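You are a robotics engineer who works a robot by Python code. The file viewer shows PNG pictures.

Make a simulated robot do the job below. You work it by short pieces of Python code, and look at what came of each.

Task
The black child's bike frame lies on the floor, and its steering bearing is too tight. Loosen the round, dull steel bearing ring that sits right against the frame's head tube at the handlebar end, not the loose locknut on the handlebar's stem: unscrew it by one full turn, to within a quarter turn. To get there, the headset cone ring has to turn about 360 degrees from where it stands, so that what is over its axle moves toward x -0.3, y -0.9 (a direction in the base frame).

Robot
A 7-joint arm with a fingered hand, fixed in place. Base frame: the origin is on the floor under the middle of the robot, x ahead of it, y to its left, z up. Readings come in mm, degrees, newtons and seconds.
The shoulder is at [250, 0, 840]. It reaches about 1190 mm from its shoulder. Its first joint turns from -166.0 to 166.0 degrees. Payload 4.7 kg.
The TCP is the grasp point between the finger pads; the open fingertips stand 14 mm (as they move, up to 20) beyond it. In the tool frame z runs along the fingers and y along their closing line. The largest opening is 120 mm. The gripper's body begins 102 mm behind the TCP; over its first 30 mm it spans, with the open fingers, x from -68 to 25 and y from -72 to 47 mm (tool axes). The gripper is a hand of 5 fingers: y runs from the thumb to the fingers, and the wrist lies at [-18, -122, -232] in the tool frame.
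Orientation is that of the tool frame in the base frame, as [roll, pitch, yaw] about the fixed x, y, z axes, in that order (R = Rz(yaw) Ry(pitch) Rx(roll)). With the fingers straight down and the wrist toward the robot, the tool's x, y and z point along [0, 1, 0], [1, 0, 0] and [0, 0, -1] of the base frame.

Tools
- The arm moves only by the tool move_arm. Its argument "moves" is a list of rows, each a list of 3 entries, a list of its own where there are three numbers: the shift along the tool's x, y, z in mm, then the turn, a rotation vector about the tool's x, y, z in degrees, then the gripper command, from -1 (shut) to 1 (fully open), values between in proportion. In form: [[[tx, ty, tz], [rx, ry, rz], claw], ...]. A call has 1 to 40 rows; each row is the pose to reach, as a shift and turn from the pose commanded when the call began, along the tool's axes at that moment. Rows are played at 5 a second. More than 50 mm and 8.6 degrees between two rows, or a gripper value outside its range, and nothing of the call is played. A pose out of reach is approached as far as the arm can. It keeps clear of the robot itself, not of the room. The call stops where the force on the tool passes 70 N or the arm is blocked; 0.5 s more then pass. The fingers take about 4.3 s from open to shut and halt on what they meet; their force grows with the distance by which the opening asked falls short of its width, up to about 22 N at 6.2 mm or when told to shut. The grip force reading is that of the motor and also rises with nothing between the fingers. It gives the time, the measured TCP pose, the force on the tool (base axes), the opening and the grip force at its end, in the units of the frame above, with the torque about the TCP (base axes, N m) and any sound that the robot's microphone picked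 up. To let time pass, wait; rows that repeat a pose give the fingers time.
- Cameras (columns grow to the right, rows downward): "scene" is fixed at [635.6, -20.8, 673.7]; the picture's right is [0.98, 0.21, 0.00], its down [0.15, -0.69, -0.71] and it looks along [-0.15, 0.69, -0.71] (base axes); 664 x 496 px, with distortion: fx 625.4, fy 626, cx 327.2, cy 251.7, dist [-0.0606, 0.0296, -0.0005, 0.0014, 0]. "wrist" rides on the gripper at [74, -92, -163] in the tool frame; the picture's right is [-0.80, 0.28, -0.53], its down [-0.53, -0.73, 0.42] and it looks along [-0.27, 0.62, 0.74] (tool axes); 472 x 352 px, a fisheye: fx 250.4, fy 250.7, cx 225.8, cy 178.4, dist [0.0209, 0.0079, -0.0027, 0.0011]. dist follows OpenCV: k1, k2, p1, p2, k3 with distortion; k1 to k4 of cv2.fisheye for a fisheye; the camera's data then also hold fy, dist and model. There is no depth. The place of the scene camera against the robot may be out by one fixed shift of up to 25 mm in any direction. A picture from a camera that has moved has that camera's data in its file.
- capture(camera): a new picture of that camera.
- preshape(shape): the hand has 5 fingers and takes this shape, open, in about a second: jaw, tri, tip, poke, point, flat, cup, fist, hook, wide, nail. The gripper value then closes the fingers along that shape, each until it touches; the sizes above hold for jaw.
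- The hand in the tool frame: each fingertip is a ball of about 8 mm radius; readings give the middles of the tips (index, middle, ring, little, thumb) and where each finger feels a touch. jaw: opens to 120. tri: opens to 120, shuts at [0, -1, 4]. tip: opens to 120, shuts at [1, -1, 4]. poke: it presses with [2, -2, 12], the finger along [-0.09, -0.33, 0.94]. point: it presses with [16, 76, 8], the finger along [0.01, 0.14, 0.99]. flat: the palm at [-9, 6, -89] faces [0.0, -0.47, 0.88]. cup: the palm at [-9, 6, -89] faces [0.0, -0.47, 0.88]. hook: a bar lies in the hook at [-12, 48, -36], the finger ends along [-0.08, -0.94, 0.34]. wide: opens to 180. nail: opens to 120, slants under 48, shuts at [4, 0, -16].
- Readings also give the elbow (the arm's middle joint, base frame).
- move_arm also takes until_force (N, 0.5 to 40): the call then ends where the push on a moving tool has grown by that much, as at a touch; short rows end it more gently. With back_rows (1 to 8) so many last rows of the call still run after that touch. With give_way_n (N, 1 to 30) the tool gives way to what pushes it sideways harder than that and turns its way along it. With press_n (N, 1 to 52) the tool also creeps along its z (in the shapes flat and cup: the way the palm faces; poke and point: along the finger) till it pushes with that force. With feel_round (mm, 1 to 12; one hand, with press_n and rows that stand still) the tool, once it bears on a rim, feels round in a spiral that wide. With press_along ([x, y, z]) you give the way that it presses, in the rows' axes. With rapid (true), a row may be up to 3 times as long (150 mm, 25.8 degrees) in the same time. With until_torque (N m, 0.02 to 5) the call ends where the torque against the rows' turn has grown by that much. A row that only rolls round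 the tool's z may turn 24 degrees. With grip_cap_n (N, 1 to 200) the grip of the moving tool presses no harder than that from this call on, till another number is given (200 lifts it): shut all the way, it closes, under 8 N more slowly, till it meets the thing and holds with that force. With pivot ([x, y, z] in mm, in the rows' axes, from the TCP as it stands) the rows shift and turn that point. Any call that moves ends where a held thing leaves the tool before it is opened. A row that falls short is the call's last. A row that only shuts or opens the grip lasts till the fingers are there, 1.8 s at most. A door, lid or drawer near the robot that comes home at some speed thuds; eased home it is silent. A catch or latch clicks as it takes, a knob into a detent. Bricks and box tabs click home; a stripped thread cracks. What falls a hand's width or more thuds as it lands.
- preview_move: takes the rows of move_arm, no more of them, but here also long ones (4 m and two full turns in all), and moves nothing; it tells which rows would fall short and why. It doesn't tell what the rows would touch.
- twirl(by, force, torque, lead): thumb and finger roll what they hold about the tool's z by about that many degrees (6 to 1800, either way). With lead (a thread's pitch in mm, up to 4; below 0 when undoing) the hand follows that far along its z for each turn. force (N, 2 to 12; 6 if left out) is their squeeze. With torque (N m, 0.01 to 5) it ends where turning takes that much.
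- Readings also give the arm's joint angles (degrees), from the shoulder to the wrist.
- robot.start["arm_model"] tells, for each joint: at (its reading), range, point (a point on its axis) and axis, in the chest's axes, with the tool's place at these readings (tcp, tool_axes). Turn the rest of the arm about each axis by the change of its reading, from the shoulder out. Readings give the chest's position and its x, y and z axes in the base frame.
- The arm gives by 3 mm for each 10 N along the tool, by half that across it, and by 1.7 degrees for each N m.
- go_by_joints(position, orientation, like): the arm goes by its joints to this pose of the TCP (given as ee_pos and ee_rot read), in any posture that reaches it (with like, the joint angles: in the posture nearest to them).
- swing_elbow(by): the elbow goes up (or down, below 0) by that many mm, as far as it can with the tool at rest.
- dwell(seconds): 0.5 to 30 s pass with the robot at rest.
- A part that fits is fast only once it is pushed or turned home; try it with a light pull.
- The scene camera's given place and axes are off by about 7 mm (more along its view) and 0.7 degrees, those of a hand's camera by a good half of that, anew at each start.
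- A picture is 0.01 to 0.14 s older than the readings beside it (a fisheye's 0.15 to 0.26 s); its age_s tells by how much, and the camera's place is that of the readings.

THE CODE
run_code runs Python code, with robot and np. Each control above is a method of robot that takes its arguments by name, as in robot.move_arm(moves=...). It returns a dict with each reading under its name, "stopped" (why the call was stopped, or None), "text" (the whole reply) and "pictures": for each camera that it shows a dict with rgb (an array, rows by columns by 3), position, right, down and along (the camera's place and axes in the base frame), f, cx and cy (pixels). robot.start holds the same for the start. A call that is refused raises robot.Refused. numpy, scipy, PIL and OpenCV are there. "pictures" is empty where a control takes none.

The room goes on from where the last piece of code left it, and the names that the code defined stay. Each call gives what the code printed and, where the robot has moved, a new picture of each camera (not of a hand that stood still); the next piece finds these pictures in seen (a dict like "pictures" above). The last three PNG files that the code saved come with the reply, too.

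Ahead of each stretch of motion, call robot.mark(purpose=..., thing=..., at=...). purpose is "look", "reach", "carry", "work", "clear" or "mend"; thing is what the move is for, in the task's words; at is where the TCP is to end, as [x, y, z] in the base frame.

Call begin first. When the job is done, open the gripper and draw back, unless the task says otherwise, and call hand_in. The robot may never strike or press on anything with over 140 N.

Request:
begin()

```text
The code runs in /workdir/runs/start0.
clock: 0.0
ee_pos: [557.7, 626.1, 265.8]
ee_rot: [-179.8, 0.1, 89.9]
ft_force: [-0.2, -0.4, 0.2]
wrist_torque: [-0.02, -0.01, -0.02]
width: 119.5
gripper_force: 0.0
shape: jaw
fingertips: [[7.2, 68.3, 3.7], [-13.1, 68.1, 4.9], [-33.0, 68.4, -0.2], [-50.8, 66.6, -22.6], [0.7, -68.9, 2.4]]
joint angles: [-72.8, 72.2, 7.5, 86.1, 91.0, -34.6, -22.3]
elbow: [393.3, 459.0, 915.6]
chest position: [250.5, 17.2, 842.8]
chest axes: [[1.0, -0.0002, 0.0], [0.0002, 0.9998, -0.0207], [0.0, 0.0207, 0.9998]]
at 0 s; pictures: scene, wrist
```

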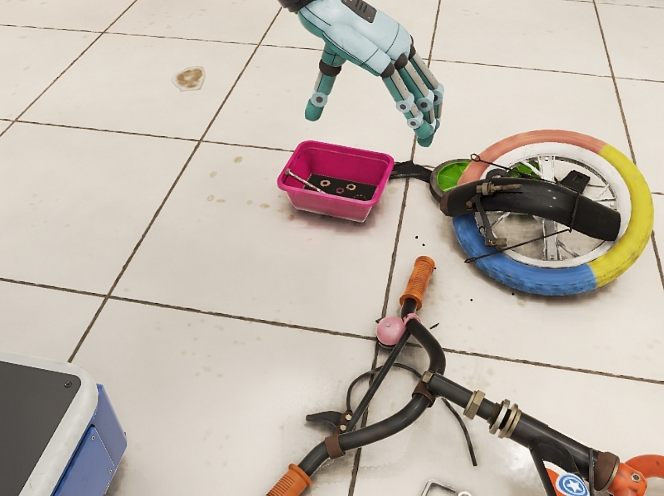

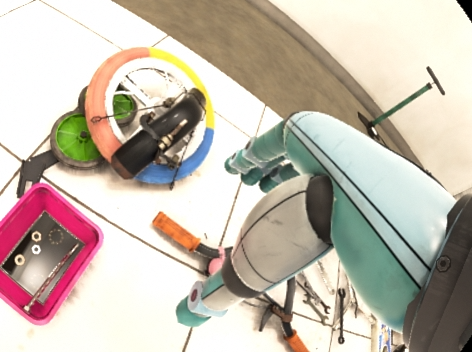

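```python
from PIL import Image
import cv2
s=robot.start
print(s.keys())
for k,v in s.items():
    if k not in('pictures','text'): print(k,v)
for c,p in s['pictures'].items():
    print(c,{k:v for k,v in p.items() if k!='rgb'})
im=s['pictures']['scene']['rgb']
Image.fromarray(im).resize((664*2,496*2),Image.LANCZOS).save('a.png')
Image.fromarray(im[350:496,400:664]).resize((264*5,146*5),Image.LANCZOS).save('b.png')
Image.fromarray(s['pictures']['wrist']['rgb']).resize((472*3,352*3),Image.LANCZOS).save('c.png')
```

```text
dict_keys(['stopped', 'text', 'clock', 'ee_pos', 'ee_rot', 'ft_force', 'wrist_torque', 'width', 'gripper_force', 'shape', 'fingertips', 'joint angles', 'elbow', 'chest position', 'chest axes', 'pictures', 'arm_model'])
stopped None
clock 0.0
ee_pos [557.7, 626.1, 265.8]
ee_rot [-179.8, 0.1, 89.9]
ft_force [-0.2, -0.4, 0.2]
wrist_torque [-0.02, -0.01, -0.02]
width 119.5
gripper_force 0.0
shape jaw
fingertips [[7.2, 68.3, 3.7], [-13.1, 68.1, 4.9], [-33.0, 68.4, -0.2], [-50.8, 66.6, -22.6], [0.7, -68.9, 2.4]]
joint angles [-72.8, 72.2, 7.5, 86.1, 91.0, -34.6, -22.3]
elbow [393.3, 459.0, 915.6]
chest position [250.5, 17.2, 842.8]
chest axes [[1.0, -0.0002, 0.0], [0.0002, 0.9998, -0.0207], [0.0, 0.0207, 0.9998]]
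arm_model {'at': [-72.8, 72.21, 7.51, 86.14, 91.05, -34.63, -22.26], 'range': [[-164.0, 164.0], [-84.0, 118.0], [-26.0, 95.0], [2.0, 147.0], [-164.0, 164.0], [-115.0, 115.0], [-172.0, 172.0]], 'point': [[0.0, -14.0, -163.5], [0.0, -17.3, -3.5], [68.6, 202.8, 75.5], [141.8, 439.1, 82.2], [164.0, 513.4, -40.1], [185.2, 587.9, -323.7], [227.2, 590.1, -379.7]], 'axis': [[0.0, 0.0207, -0.9998], [-0.9553, 0.2957, 0.0061], [-0.9553, 0.2957, 0.0061], [-0.9553, 0.2957, 0.0061], [0.0723, 0.2535, -0.9646], [0.3041, 0.9155, 0.2634], [0.5992, 0.0311, -0.8]], 'slides': [False, False, False, False, False, False, False], 'tcp': [307.0, 614.8, -555.5], 'tool_axes': [[0.0009, 0.9992, 0.0395], [1.0, -0.0007, -0.0033], [-0.0032, 0.0395, -0.9992]]}
scene {'position': array([635.6, -20.8, 673.7]), 'right': array([0.9779, 0.2092, 0.    ]), 'down': array([ 0.1483, -0.6931, -0.7054]), 'along': array([-0.1476,  0.6898, -0.7088]), 'f': 625.4, 'cx': 327.2, 'cy': 251.7, 'fy': 626.0, 'dist': array([-0.0606,  0.0296, -0.0005,  0.0014,  0.    ]), 'model': 'radial', 'age_s': 0.028}
wrist {'position': array([466.3, 700.3, 427.8]), 'right': array([ 0.281 , -0.8038,  0.5242]), 'down': array([-0.7345, -0.5318, -0.4217]), 'along': array([ 0.6178, -0.2666, -0.7399]), 'f': 250.4, 'cx': 225.8, 'cy': 178.4, 'fy': 250.7, 'dist': array([ 0.0209,  0.0079, -0.0027,  0.0011]), 'model': 'fisheye', 'age_s': 0.218}
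at 0 s; pictures: a.png, b.png, c.png
```

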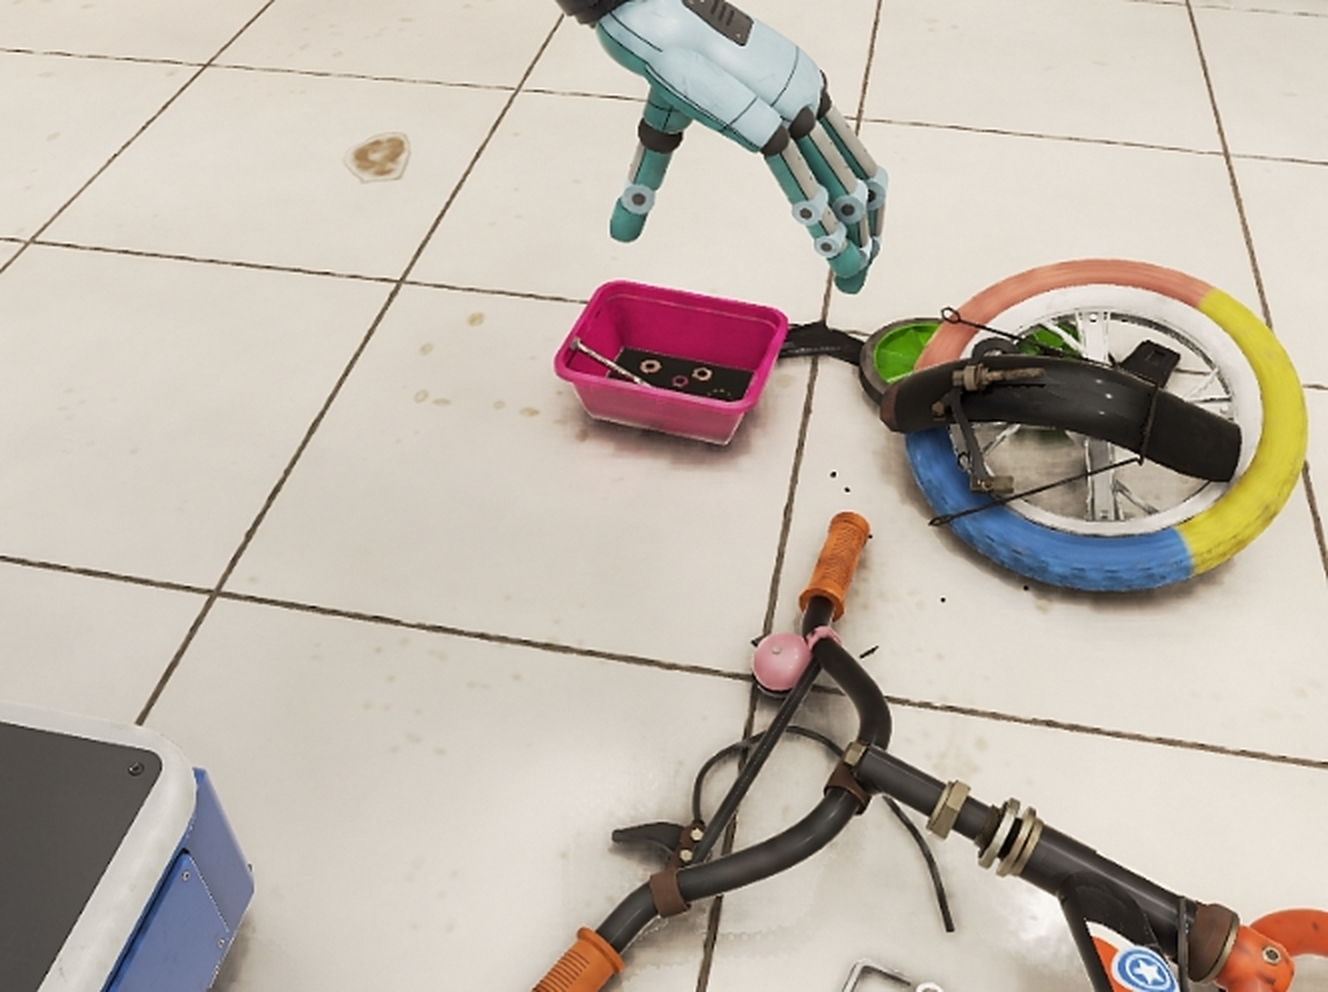

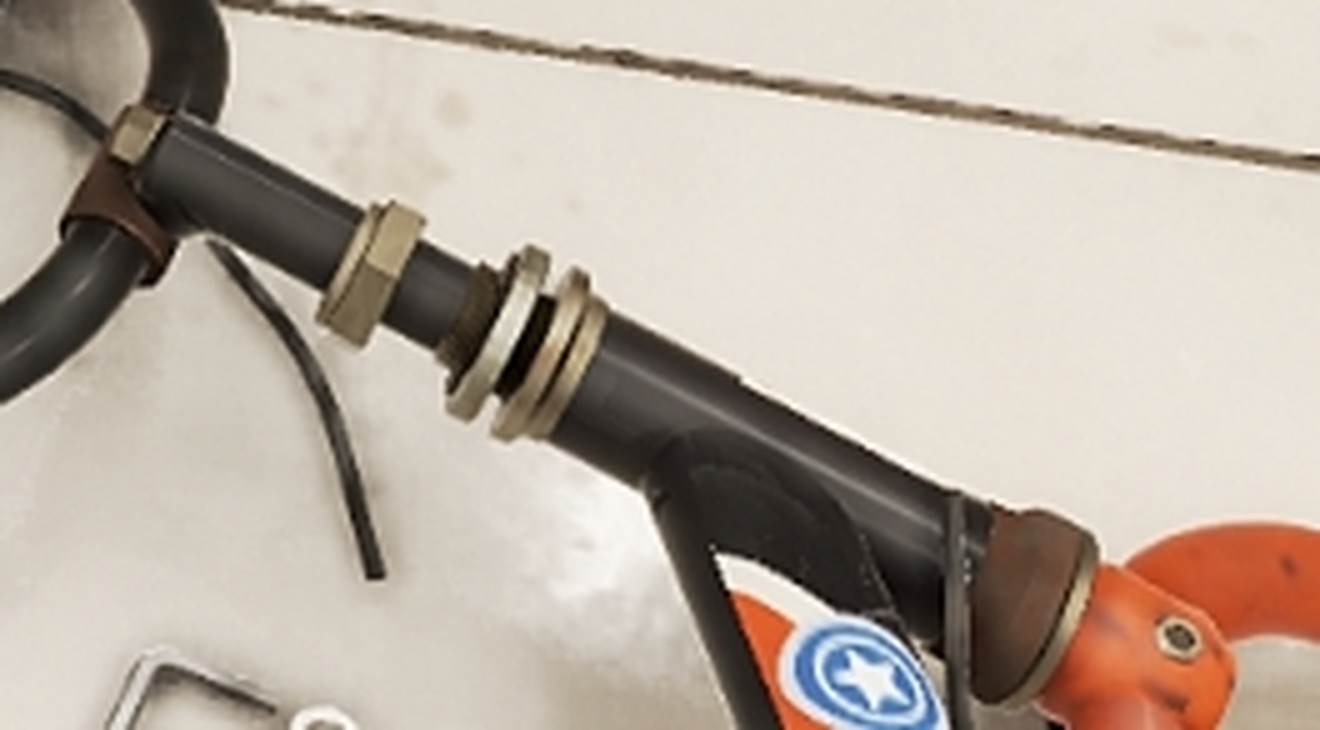

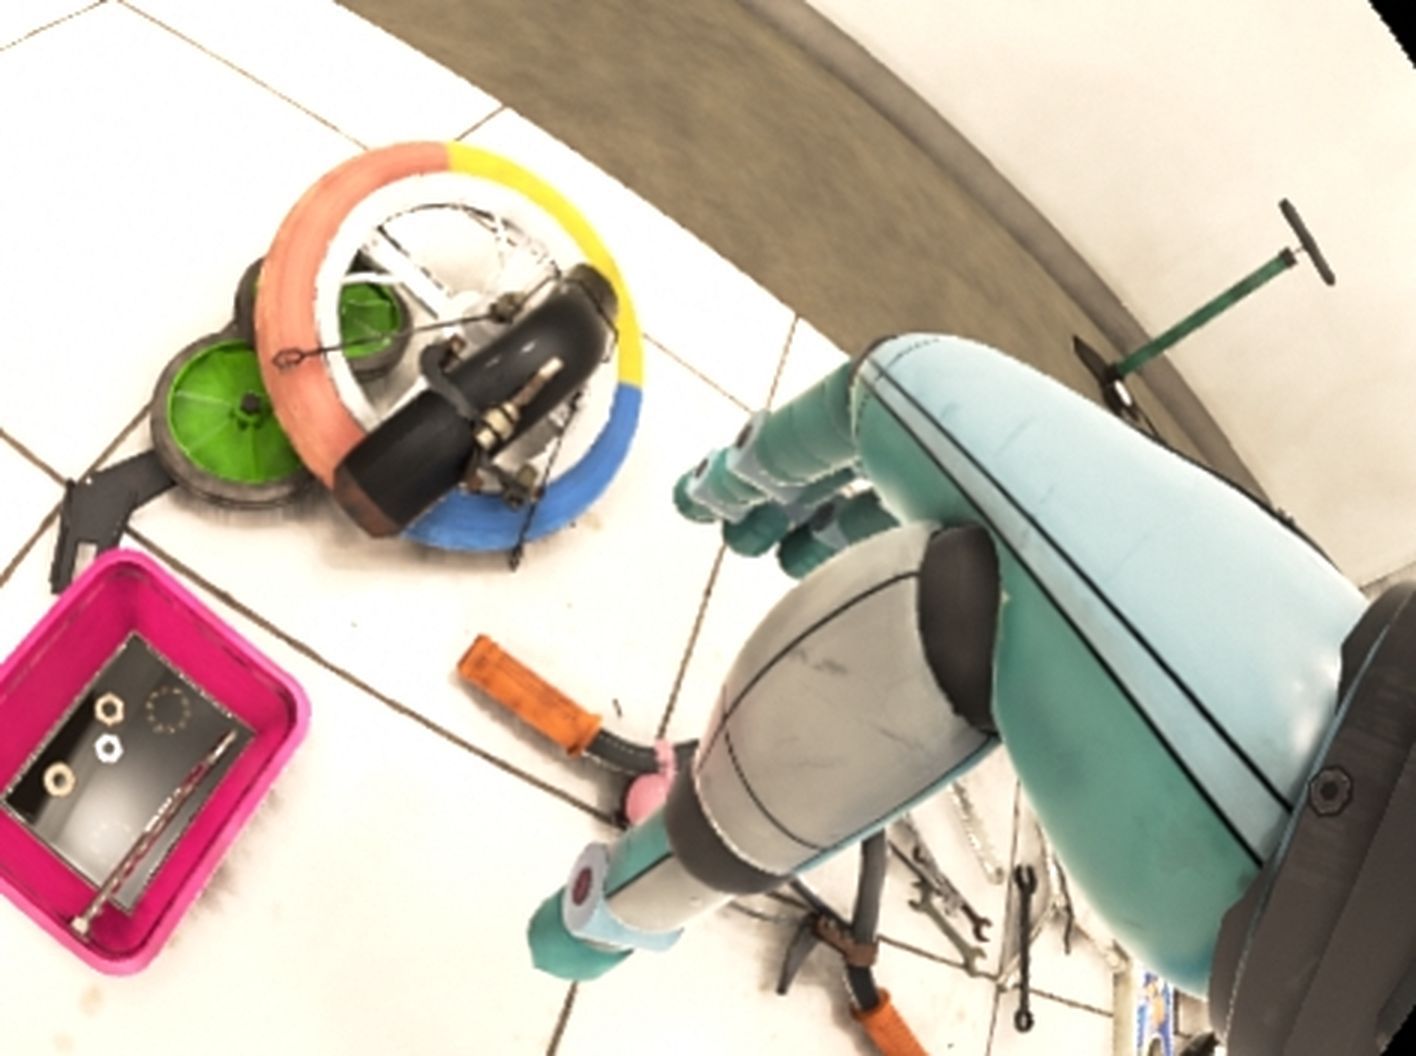

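```python
from scipy.spatial.transform import Rotation as Rot
def cap(c,n=1):
    ims=[]
    for i in range(n):
        p=robot.capture(camera=c)['pictures'][c]
        ims.append(p['rgb'].astype(np.float32))
    p=dict(p); p['rgb']=np.clip(np.mean(ims,0)+.5,0,255).astype(np.uint8); p['sd']=np.std(ims,0).mean()
    return p
def ray(p,uv):
    K=np.array([[p['f'],0,p['cx']],[0,p['fy'],p['cy']],[0,0,1.]])
    a=np.array(uv,float).reshape(-1,1,2)
    if p['model']=='fisheye': n=cv2.fisheye.undistortPoints(a,K,np.array(p['dist'],float))
    else: n=cv2.undistortPoints(a,K,np.array(p['dist'],float))
    n=n.reshape(-1,2)
    d=n[:,:1]*p['right']+n[:,1:]*p['down']+p['along']
    d/=np.linalg.norm(d,axis=1)[:,None]
    return d[0] if len(d)==1 else d
def proj(p,X):
    K=np.array([[p['f'],0,p['cx']],[0,p['fy'],p['cy']],[0,0,1.]])
    X=np.array(X,float).reshape(-1,3)-p['position']
    C=np.stack([X@p['right'],X@p['down'],X@p['along']],1).reshape(-1,1,3)
    if p['model']=='fisheye': u,_=cv2.fisheye.projectPoints(C,np.zeros(3),np.zeros(3),K,np.array(p['dist'],float))
    else: u,_=cv2.projectPoints(C,np.zeros(3),np.zeros(3),K,np.array(p['dist'],float))
    u=u.reshape(-1,2)
    return u[0] if len(u)==1 else u
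def atz(p,uv,z):
    d=ray(p,uv); return p['position']+d*(z-p['position'][2])/d[2]
def tri(obs):
    A=np.zeros((3,3));b=np.zeros(3)
    for p,uv in obs:
        d=ray(p,uv);M=np.eye(3)-np.outer(d,d);A+=M;b+=M@p['position']
    X=np.linalg.solve(A,b)
    return X,[np.linalg.norm(np.cross(X-p['position'],ray(p,uv))) for p,uv in obs]
def crop(p,x0,y0,x1,y1,k,name,grid=0,pts=None):
    im=np.array(Image.fromarray(p['rgb'][y0:y1,x0:x1]).resize(((x1-x0)*k,(y1-y0)*k),Image.BICUBIC))
    if grid:
        for x in range((x0//grid+1)*grid,x1,grid):
            X=int((x-x0+.5)*k); cv2.line(im,(X,0),(X,10),(255,0,0),1); cv2.putText(im,str(x),(X-14,24),0,0.45,(255,0,0),1)
            for y in range((y0//grid+1)*grid,y1,grid):
                Y=int((y-y0+.5)*k); cv2.circle(im,(X,Y),1,(255,0,0),-1)
        for y in range((y0//grid+1)*grid,y1,grid):
            Y=int((y-y0+.5)*k); cv2.line(im,(0,Y),(10,Y),(255,0,0),1); cv2.putText(im,str(y),(12,Y+4),0,0.45,(255,0,0),1)
    if pts is not None:
        for u in np.array(pts).reshape(-1,2):
            cv2.circle(im,(int((u[0]-x0+.5)*k),int((u[1]-y0+.5)*k)),2,(0,255,0),-1)
    Image.fromarray(im).save(name)
np.set_printoptions(precision=2,suppress=True,linewidth=150)
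S0=cap('scene',8);W0=cap('wrist',4)
print(S0['sd'],W0['sd'])
crop(S0,455,380,545,455,14,'a.png',10)
crop(W0,140,200,400,352,5,'b.png',20)
crop(S0,260,240,500,496,5,'c.png',20)
for z in (0,40,60,80,100,120,140): print(z,atz(S0,(499,416),z),atz(S0,(428,378),z),atz(S0,(610,474),z))
print(tri([(S0,(425,260)),(W0,(157,218))]))
print(tri([(S0,(411,302)),(W0,(195,244))]))
print(tri([(S0,(306,418)),(W0,(260,331))]))
print(tri([(S0,(299,475)),(W0,(290,335))]))
```

```text
0.6901735 1.9929562
0 [757.61 403.76   0.  ] [667.67 440.57   0.  ] [883.82 353.63   0.  ]
40 [750.36 378.55  40.  ] [665.77 413.17  40.  ] [869.08 331.4   40.  ]
60 [746.74 365.95  60.  ] [664.81 399.48  60.  ] [861.71 320.28  60.  ]
80 [743.12 353.34  80.  ] [663.86 385.78  80.  ] [854.34 309.17  80.  ]
100 [739.5  340.74 100.  ] [662.91 372.08 100.  ] [846.97 298.05 100.  ]
120 [735.87 328.14 120.  ] [661.96 358.39 120.  ] [839.6  286.94 120.  ]
140 [732.25 315.53 140.  ] [661.01 344.69 140.  ] [832.24 275.82 140.  ]
(array([646.02, 644.07,   7.03]), [np.float64(4.005206453525038), np.float64(4.005206453525326)])
(array([636.63, 558.3 ,   7.63]), [np.float64(5.474712493571032), np.float64(5.474712493571018)])
(array([532.01, 355.09,  -2.69]), [np.float64(3.106300513512854), np.float64(3.106300513512784)])
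(array([542.  , 277.71,   8.21]), [np.float64(2.487770583306742), np.float64(2.4877705833070243)])
at 0 s; pictures: a.png, b.png, c.png
```

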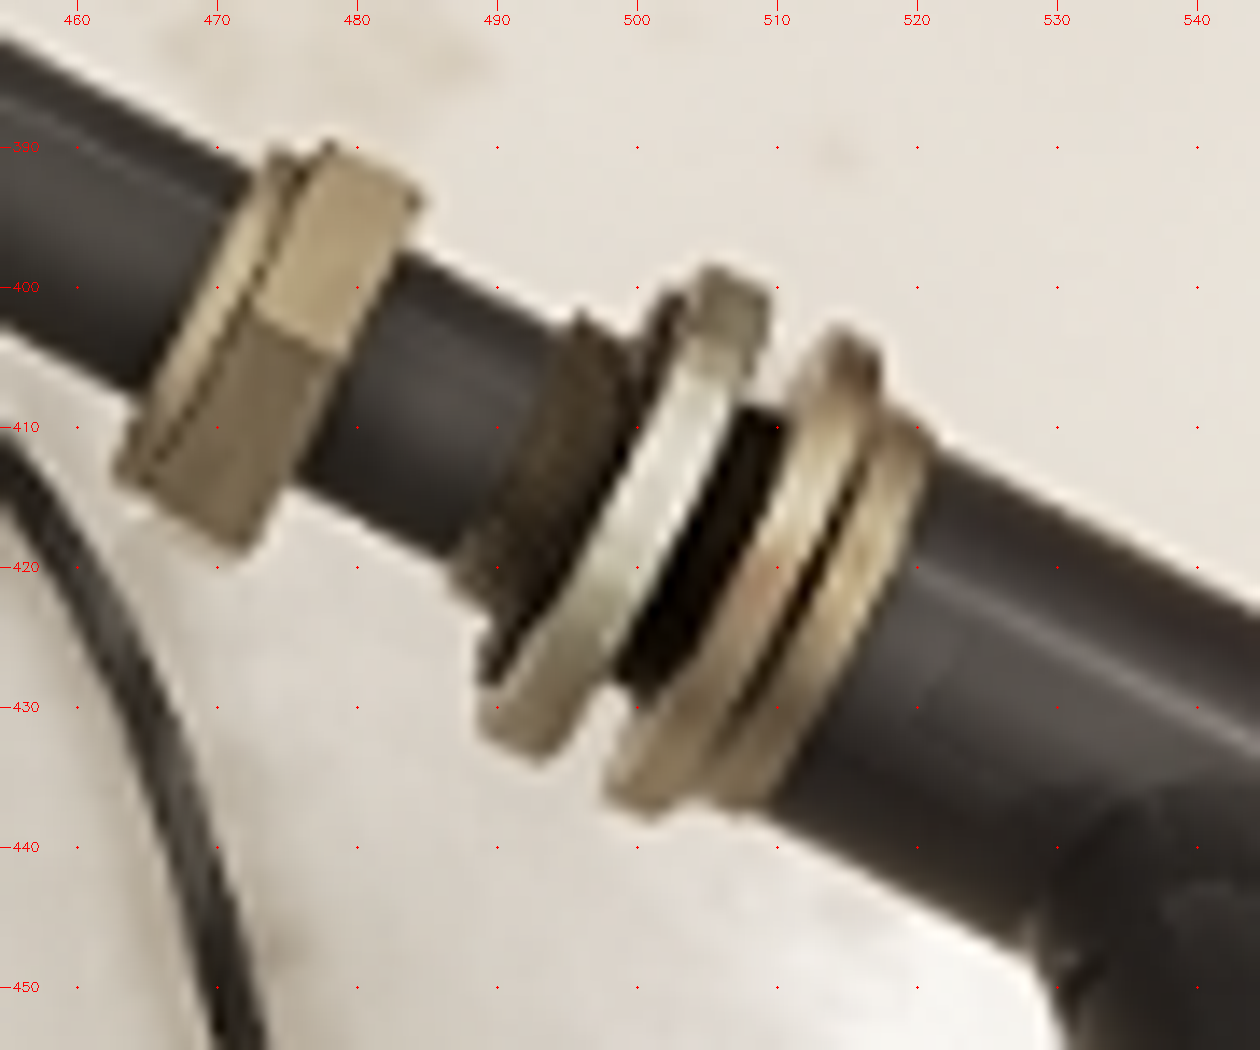

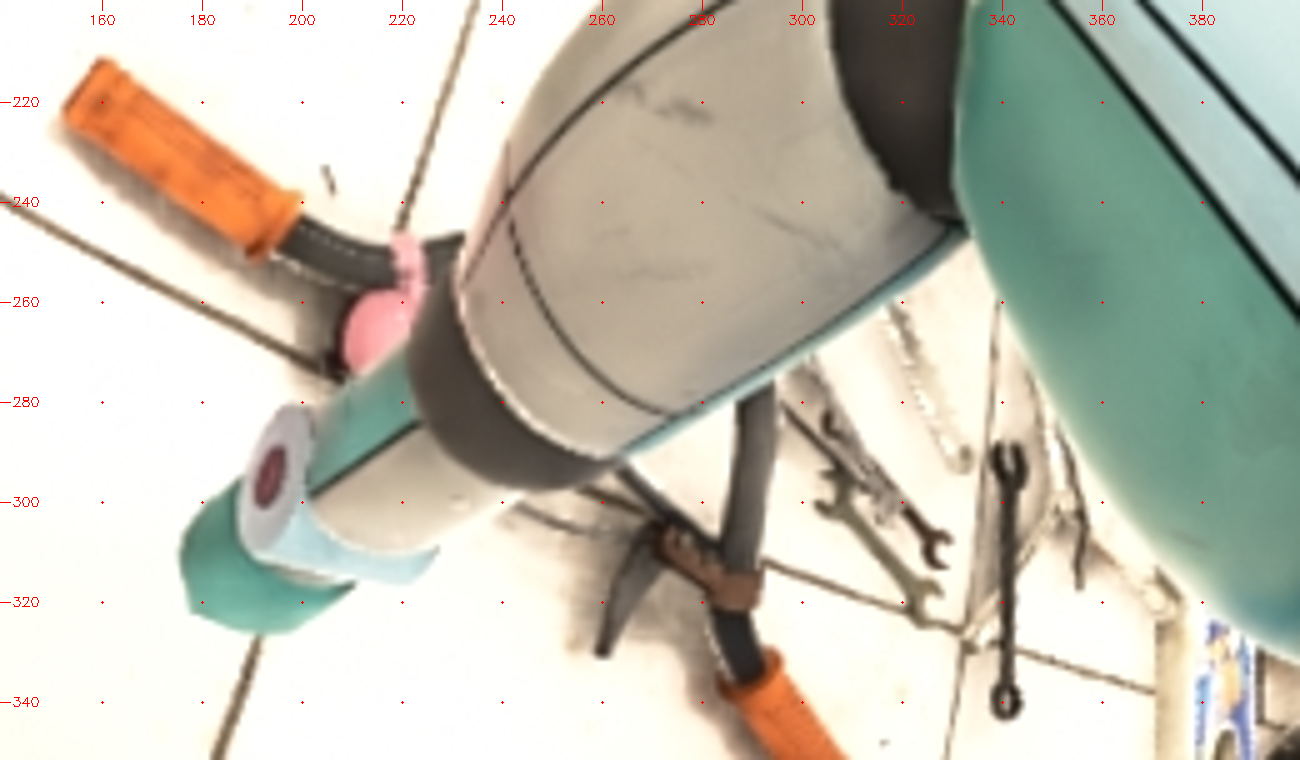

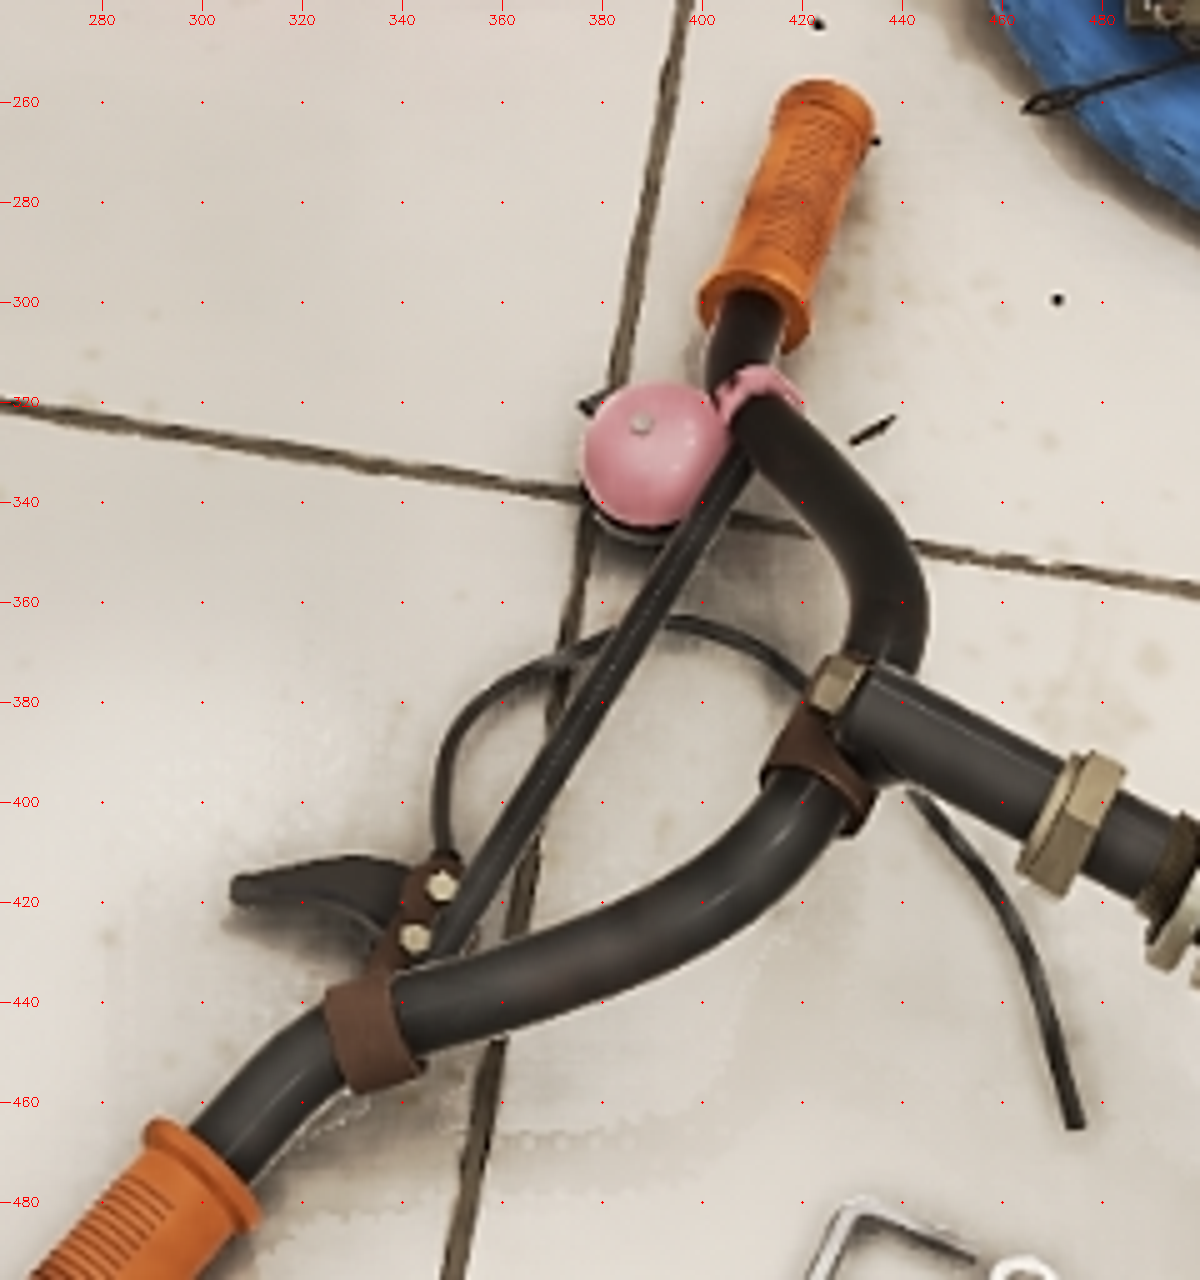

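```python
am=s['arm_model']; CP=np.array(s['chest position']); CA=np.array(s['chest axes']).T
def fk(q):
    R=np.eye(3);t=np.zeros(3);P=[];A=[]
    for i in range(7):
        a=np.array(am['axis'][i]);a=a/np.linalg.norm(a);p=np.array(am['point'][i])
        P.append(CP+CA@(R@p+t));A.append(CA@R@a)
        Ri=Rot.from_rotvec(a*np.radians(q[i]-am['at'][i])).as_matrix()
        t=t+R@(p-Ri@p);R=R@Ri
    return CP+CA@(R@np.array(am['tcp'])+t),CA@R@np.array(am['tool_axes']).T,np.array(P),np.array(A)
def RR(r): return Rot.from_euler('xyz',r['ee_rot'],degrees=True).as_matrix()
x,R,P,A=fk(s['joint angles']);print(x,'\n',R,'\n',RR(s),'\n',P)
def ik(X,Rt,q0):
    q=np.array(q0,float);lo,hi=np.array(am['range']).T
    for it in range(200):
        x,R,P,A=fk(q)
        e=np.r_[(X-x)/300,Rot.from_matrix(Rt@R.T).as_rotvec()]
        if np.linalg.norm(e)<1e-3:break
        J=np.r_[np.cross(A,x-P).T/300,A.T]
        dq=J.T@np.linalg.solve(J@J.T+1e-3*np.eye(6),e)
        dq*=min(1,0.1/np.abs(dq).max())
        q=np.clip(q+np.degrees(dq),lo,hi)
    return q,np.linalg.norm(e),P
C=np.array([741,345,95.]);ax=np.array([0.944,-0.33,0]);ax/=np.linalg.norm(ax)
def Rtool(th,sg,ax):
    x=sg*ax; z=np.array([0,0,-1.]);z=z-x*(z@x);z/=np.linalg.norm(z)
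    return Rot.from_rotvec(ax*np.radians(th)).as_matrix()@np.stack([x,np.cross(z,x),z],1)
p0=np.array(s['ee_pos']);R0=RR(s)
def row(p0,R0,X,Rt,g): return [list(map(float,R0.T@(X-p0))),list(map(float,Rot.from_matrix(R0.T@Rt).as_rotvec(degrees=True))),float(g)]
for sg in(1,-1):
    q0,e,P=ik(C,Rtool(0,sg,ax),s['joint angles'])
    for d in(-1,1):
        q=q0
        for th in range(0,91,15):
            q,e,P=ik(C,Rtool(d*th,sg,ax),q);print(sg,d*th,q.round(0),round(e,3),P[5].round(0))
    print(robot.preview_move(moves=[row(p0,R0,C+[0,0,100],Rtool(0,sg,ax),1)]+[row(p0,R0,C,Rtool(t,sg,ax),1) for t in(0,-30,-60,-30,0,30,60)])['text'])
```

```text
[557.72 621.06 274.99] 
 [[-0.    1.   -0.  ]
 [ 1.    0.    0.02]
 [ 0.02 -0.   -1.  ]] 
 [[ 0.  1. -0.]
 [ 1. -0. -0.]
 [-0. -0. -1.]] 
 [[250.5   -0.18 679.62]
 [250.5   -0.17 839.66]
 [319.14 221.5  914.13]
 [392.38 457.87 916.02]
 [414.64 529.75 792.29]
 [435.94 598.64 507.28]
 [477.94 599.77 451.24]]
1 0 [-42. 103.  -2.  54. 161. -60. -14.] 0.001 [764. 466. 327.]
1 -15 [-44. 118.  -3.  13. 159. -96. -19.] 0.098 [793. 529. 312.]
1 -30 [ -46.  115.   -8.   20.  156. -105.  -18.] 0.598 [826. 592. 421.]
1 -45 [ -47.  114.   -8.   20.  153. -112.  -17.] 0.714 [814. 604. 423.]
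1 -60 [ -48.  114.   -8.   20.  149. -112.  -18.] 0.891 [801. 616. 423.]
1 -75 [ -50.  114.   -8.   20.  144. -112.  -20.] 1.101 [787. 629. 424.]
1 -90 [ -51.  114.   -8.   20.  137. -113.  -24.] 1.328 [770. 643. 424.]
1 0 [-42. 103.  -2.  54. 161. -60. -14.] 0.001 [764. 466. 327.]
1 15 [-39.  93.   3.  68. 161. -36. -14.] 0.0 [743. 406. 351.]
1 30 [-36.  88.   7.  77. 163. -14. -18.] 0.0 [721. 341. 357.]
1 45 [-32.  96.  -7.  92. 143.   8.  -2.] 0.0 [699. 278. 346.]
1 60 [-27.  98.  -5.  93. 144.  28.  -9.] 0.001 [678. 219. 317.]
1 75 [-22. 102.  -3.  90. 139.  45. -10.] 0.0 [661. 169. 273.]
1 90 [-18. 109.  -3.  84. 133.  60.  -9.] 0.0 [648. 132. 218.]
would fall short: row 3, 4, 5, 6, 8 (row 3: joint 2 at its end (1 is at the shoulder); short by 3.0 mm and 17.0 degrees; another posture of the arm reaches the last pose)
fingertips at the last pose, as now bent (base frame): [[737.0, 313.0, 33.0], [718.0, 320.0, 33.0], [698.0, 323.0, 34.0], [675.0, 311.0, 47.0], [752.0, 379.0, 152.0]]
-1 0 [-26.  85.  19.  75. -46. -36.   1.] 0.0 [717. 223. 327.]
-1 -15 [-30.  86.  13.  75. -53. -18.  13.] 0.0 [739. 284. 351.]
-1 -30 [ -34.   98.  -10.   80. -147.   -8.  111.] 0.0 [761. 349. 357.]
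-1 -45 [ -38.  103.  -10.   64. -164.  -30.  155.] 0.494 [796. 419. 352.]
-1 -60 [ -40.  113.  -11.   40. -164.  -58.  159.] 0.664 [826. 485. 337.]
-1 -75 [ -42.  115.   -8.   19. -164.  -82.  156.] 0.928 [865. 557. 429.]
-1 -90 [ -44.  114.   -8.   19. -164.  -93.  158.] 1.046 [851. 574. 432.]
-1 0 [-26.  85.  19.  75. -46. -36.   1.] 0.0 [717. 223. 327.]
-1 15 [-21.  89.  21.  73. -48. -54.  -3.] 0.0 [699. 171. 288.]
-1 30 [-17.  95.  21.  67. -53. -69.  -4.] 0.0 [684. 129. 235.]
-1 45 [-14. 104.  20.  58. -57. -83.  -2.] 0.0 [675. 102. 173.]
-1 60 [-12. 117.  16.  45. -58. -96.   2.] 0.0 [671.  91. 105.]
-1 75 [ -13.  118.   22.   15.  -54. -104.   12.] 0.574 [794. 125. 136.]
-1 90 [ -16.  118.   10.   15.  -47. -115.   14.] 1.176 [903. 183. 224.]
would fall short: row 4, 5 (row 4: joint 5 at its end (1 is at the shoulder); short by 2.0 mm and 29.0 degrees; another posture of the arm reaches the last pose)
fingertips at the last pose, as now bent (base frame): [[746.0, 382.0, 151.0], [765.0, 376.0, 150.0], [783.0, 366.0, 154.0], [793.0, 341.0, 163.0], [730.0, 314.0, 33.0]]
at 0 s; pictures: scene, wrist
```

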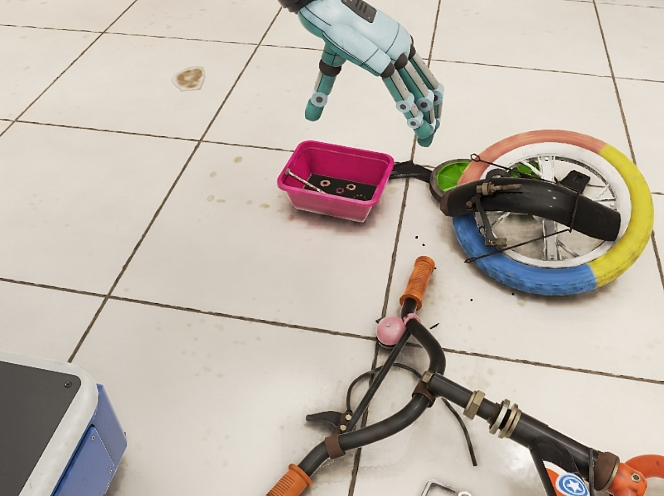

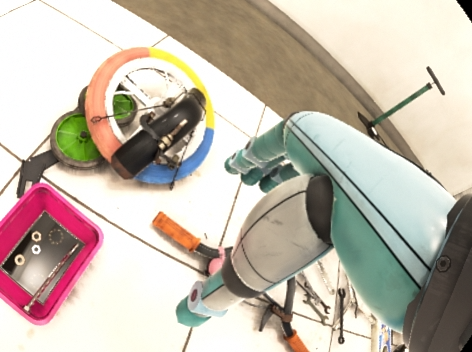

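```python
from scipy.spatial.transform import Slerp
cmd={'p':np.array(s['ee_pos'],float),'R':RR(s),'g':1.0}
LOG=[]
def gw(w): return w/60-1
def path(X,Rt,g,step=35,ang=7,ease=True,n=None):
    p0,R0,g0=cmd['p'],cmd['R'],cmd['g']
    rv=Rot.from_matrix(R0.T@Rt).as_rotvec()
    if n is None: n=int(max(1,np.ceil(max(np.linalg.norm(X-p0)/step,np.degrees(np.linalg.norm(rv))/ang)*(1.25 if ease else 1))))
    out=[]
    for i in range(1,n+1):
        t=i/n
        if ease: t=0.5*t+0.5*t*t*(3-2*t)
        out.append((p0+(X-p0)*t,R0@Rot.from_rotvec(rv*t).as_matrix(),g0+(g-g0)*i/n))
    return out
def rows(ps): return [row(cmd['p'],cmd['R'],*p) for p in ps]
def play(ps,show=True,**kw):
    r=robot.move_arm(moves=rows(ps),**kw)
    if r['stopped']: cmd.update(p=np.array(r['ee_pos'],float),R=RR(r),g=ps[-1][2])
    else: cmd.update(p=np.array(ps[-1][0],float),R=ps[-1][1],g=ps[-1][2])
    LOG.append(r)
    if show: print(r['text'])
    return r
Rt=Rtool(-18,-1,ax);X=C-Rt[:,2]*125
robot.mark(purpose='reach',thing='headset cone ring',at=[float(v) for v in X])
r=robot.preshape(shape='tip');print(r['text'])
r1=play(path(X,Rt,gw(60)))
S1=cap('scene',4);W1=cap('wrist',8)
crop(W1,0,0,472,352,3,'a.png',40)
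crop(S1,400,150,664,496,4,'b.png',20)
```

```text
clock: 0.9
ee_pos: [557.0, 626.8, 266.3]
ee_rot: [-179.8, 0.2, 89.9]
ft_force: [0.1, 0.3, 0.5]
wrist_torque: [-0.02, 0.01, 0.0]
width: 116.0
gripper_force: 0.1
shape: tip
fingertips: [[0.6, 64.6, 5.5], [-11.4, -3.8, -50.9], [-30.2, -7.9, -63.8], [-43.1, -11.6, -67.5], [0.2, -68.9, 2.6]]
joint angles: [-72.9, 72.2, 7.4, 86.2, 91.4, -34.6, -22.5]
elbow: [392.3, 458.5, 916.5]
chest position: [250.3, 17.2, 842.8]
chest axes: [[1.0, -0.0001, 0.0], [0.0001, 0.9998, -0.0207], [0.0, 0.0207, 0.9998]]
clock: 4.2
ee_pos: [755.8, 382.0, 212.9]
ee_rot: [-162.0, 0.1, 160.7]
ft_force: [0.6, -0.8, 0.7]
wrist_torque: [0.01, 0.0, -0.03]
width: 58.9
gripper_force: 0.0
shape: tip
fingertips: [[-0.3, 38.2, 4.3], [-10.5, -4.8, -56.2], [-28.6, -9.4, -66.2], [-43.3, -9.5, -72.7], [-0.2, -40.4, 4.6]]
joint angles: [-32.7, 76.1, 5.1, 88.6, -65.7, -13.6, 28.8]
elbow: [656.7, 259.0, 895.6]
joints allow a turn about the tool's z of: [0.0, 0.0]
chest position: [249.7, 16.1, 842.1]
chest axes: [[1.0, 0.0, -0.0001], [0.0, 0.9998, -0.0195], [0.0001, 0.0195, 0.9998]]
at 4 s; pictures: scene, wrist, a.png, b.png
```

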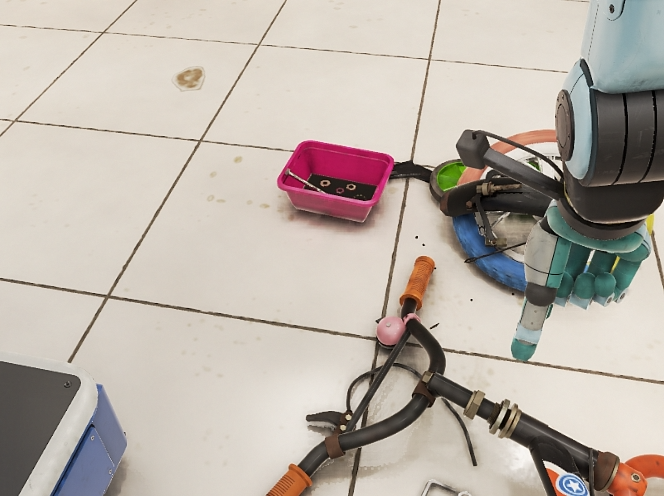

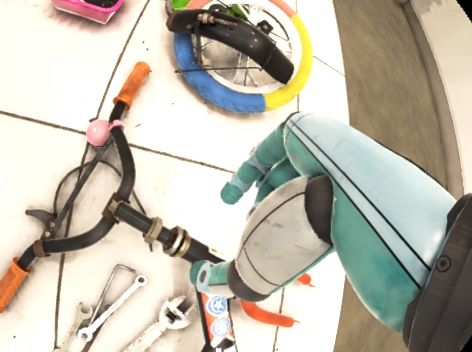

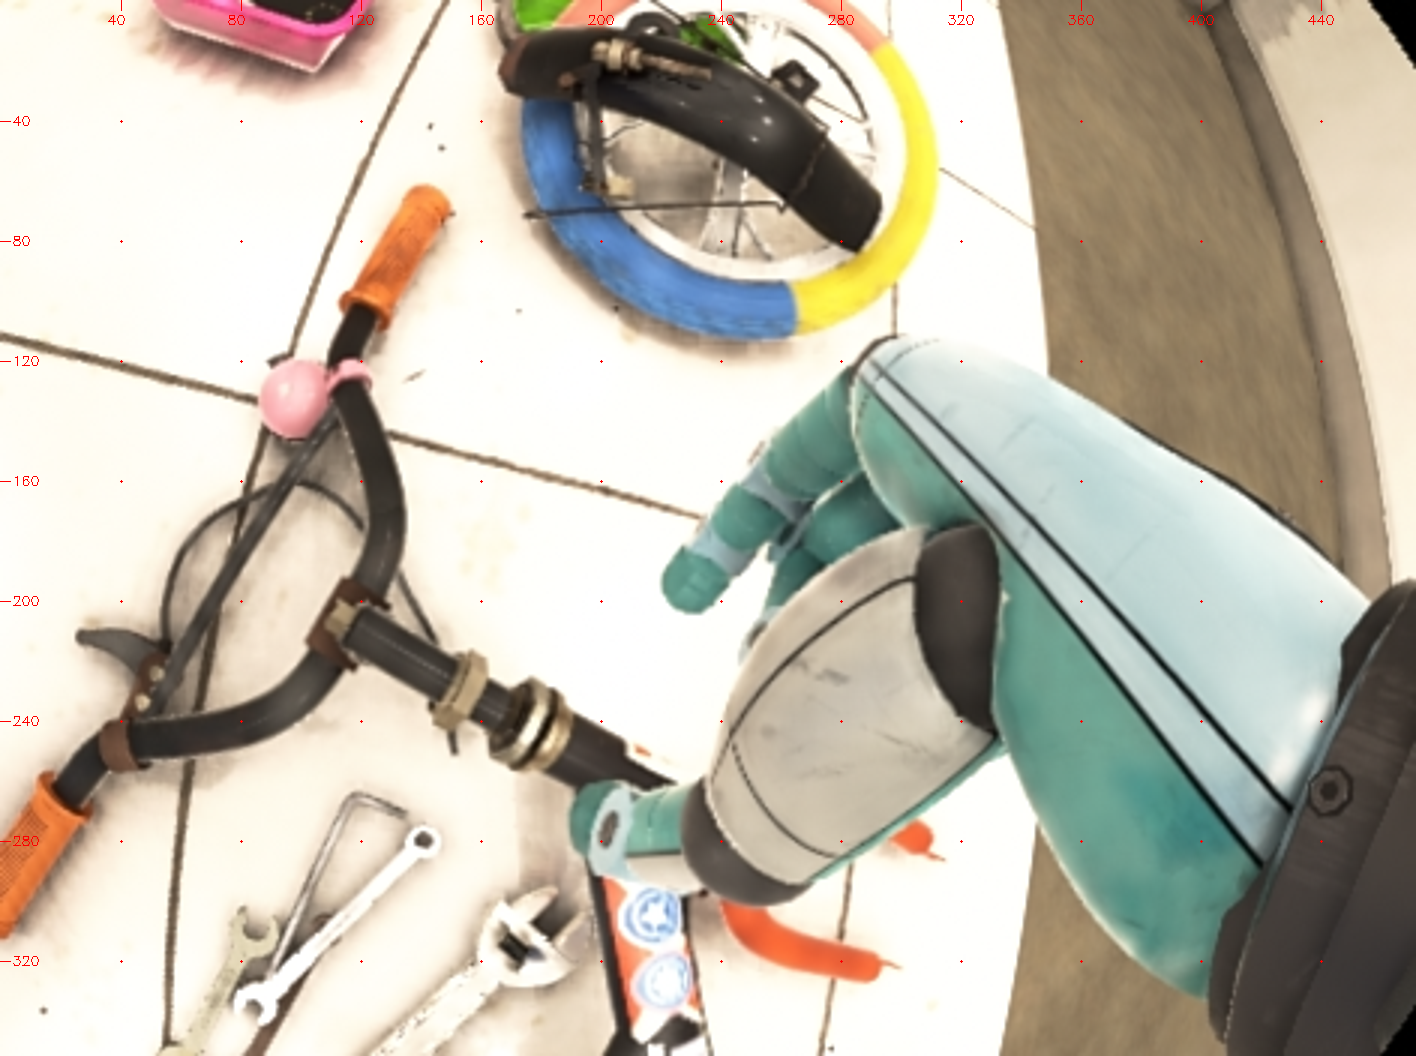

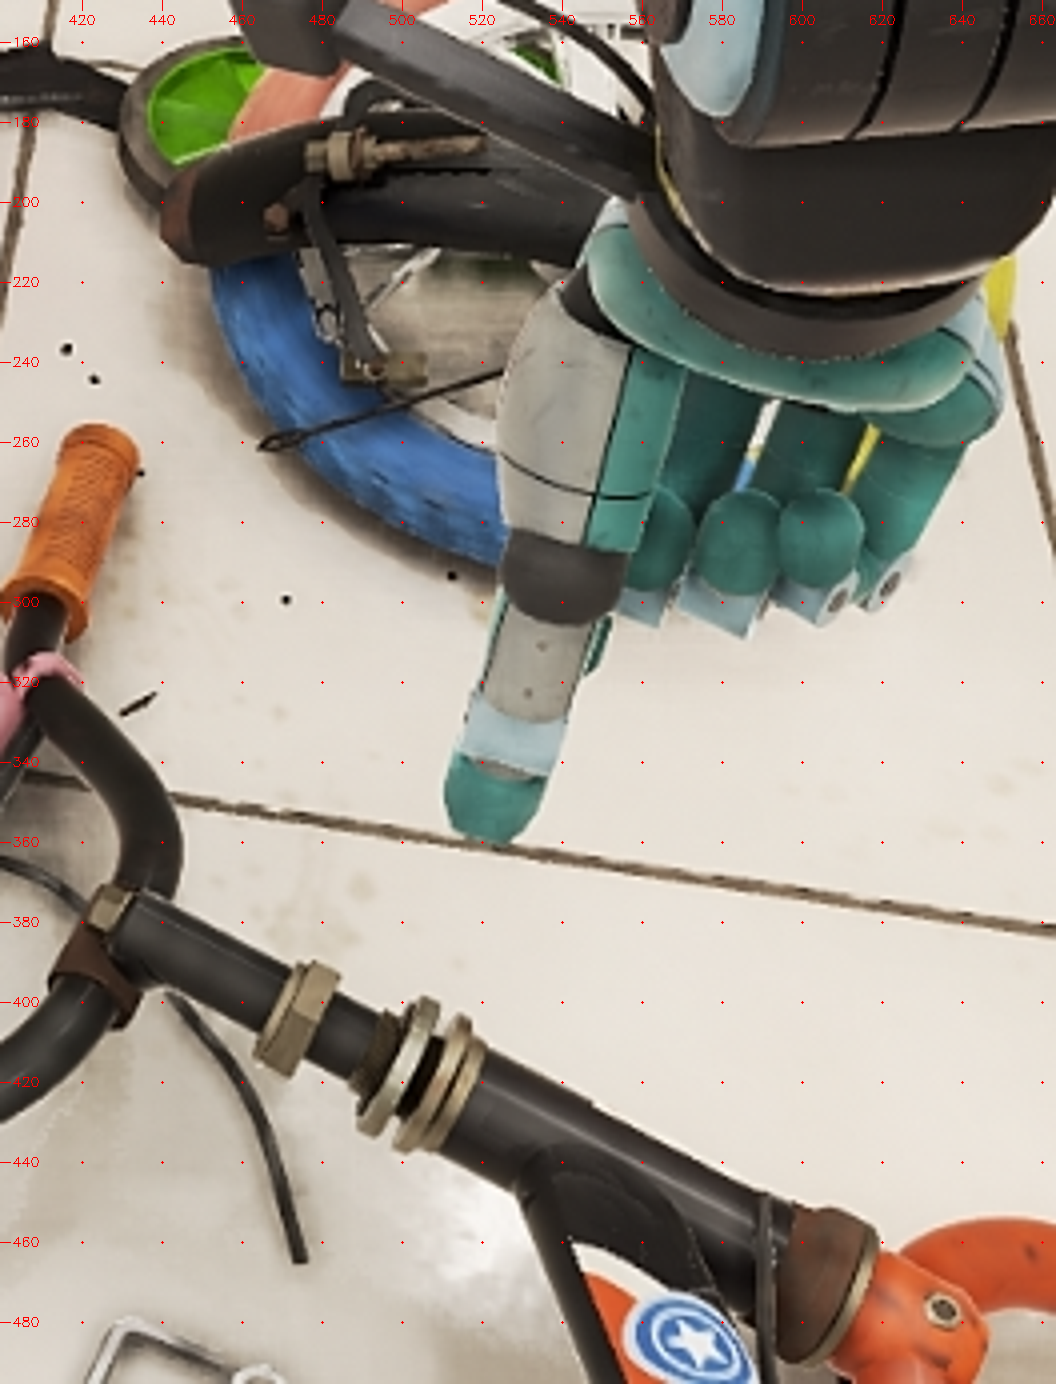

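```python
crop(W1,135,205,205,270,16,'a.png',10)
crop(W1,0,0,200,180,7,'b.png',10)
crop(W1,0,170,260,352,6,'c.png',10)
def tips(r):
    return np.array(r['ee_pos'])+np.array(r['fingertips'])@RR(r).T
print(proj(W1,tips(r1)[[0,4]]),proj(S1,tips(r1)))
print(proj(W0,tips(s)[[0,4]]),proj(S0,tips(s)))
print(tri([(S0,(499,416.3)),(W1,(174,240))]))
print(tri([(S0,(427,376.5)),(W1,(113,206))]))
```

```text
[[235.41 196.01]
 [207.25 277.99]] [[548.44 305.75]
 [571.85 275.32]
 [595.47 275.62]
 [615.41 275.81]
 [529.5  343.4 ]]
[[238.17 166.25]
 [195.46 312.73]] [[433.9  114.15]
 [432.04 124.3 ]
 [431.22 130.09]
 [430.49 121.74]
 [320.63 102.53]]
(array([748.64, 365.37,  61.01]), [np.float64(2.051343208492361), np.float64(2.051343208492333)])
(array([662.81, 393.13,  71.89]), [np.float64(0.12281497729828443), np.float64(0.12281497729810817)])
at 4 s; pictures: a.png, b.png, c.png
```

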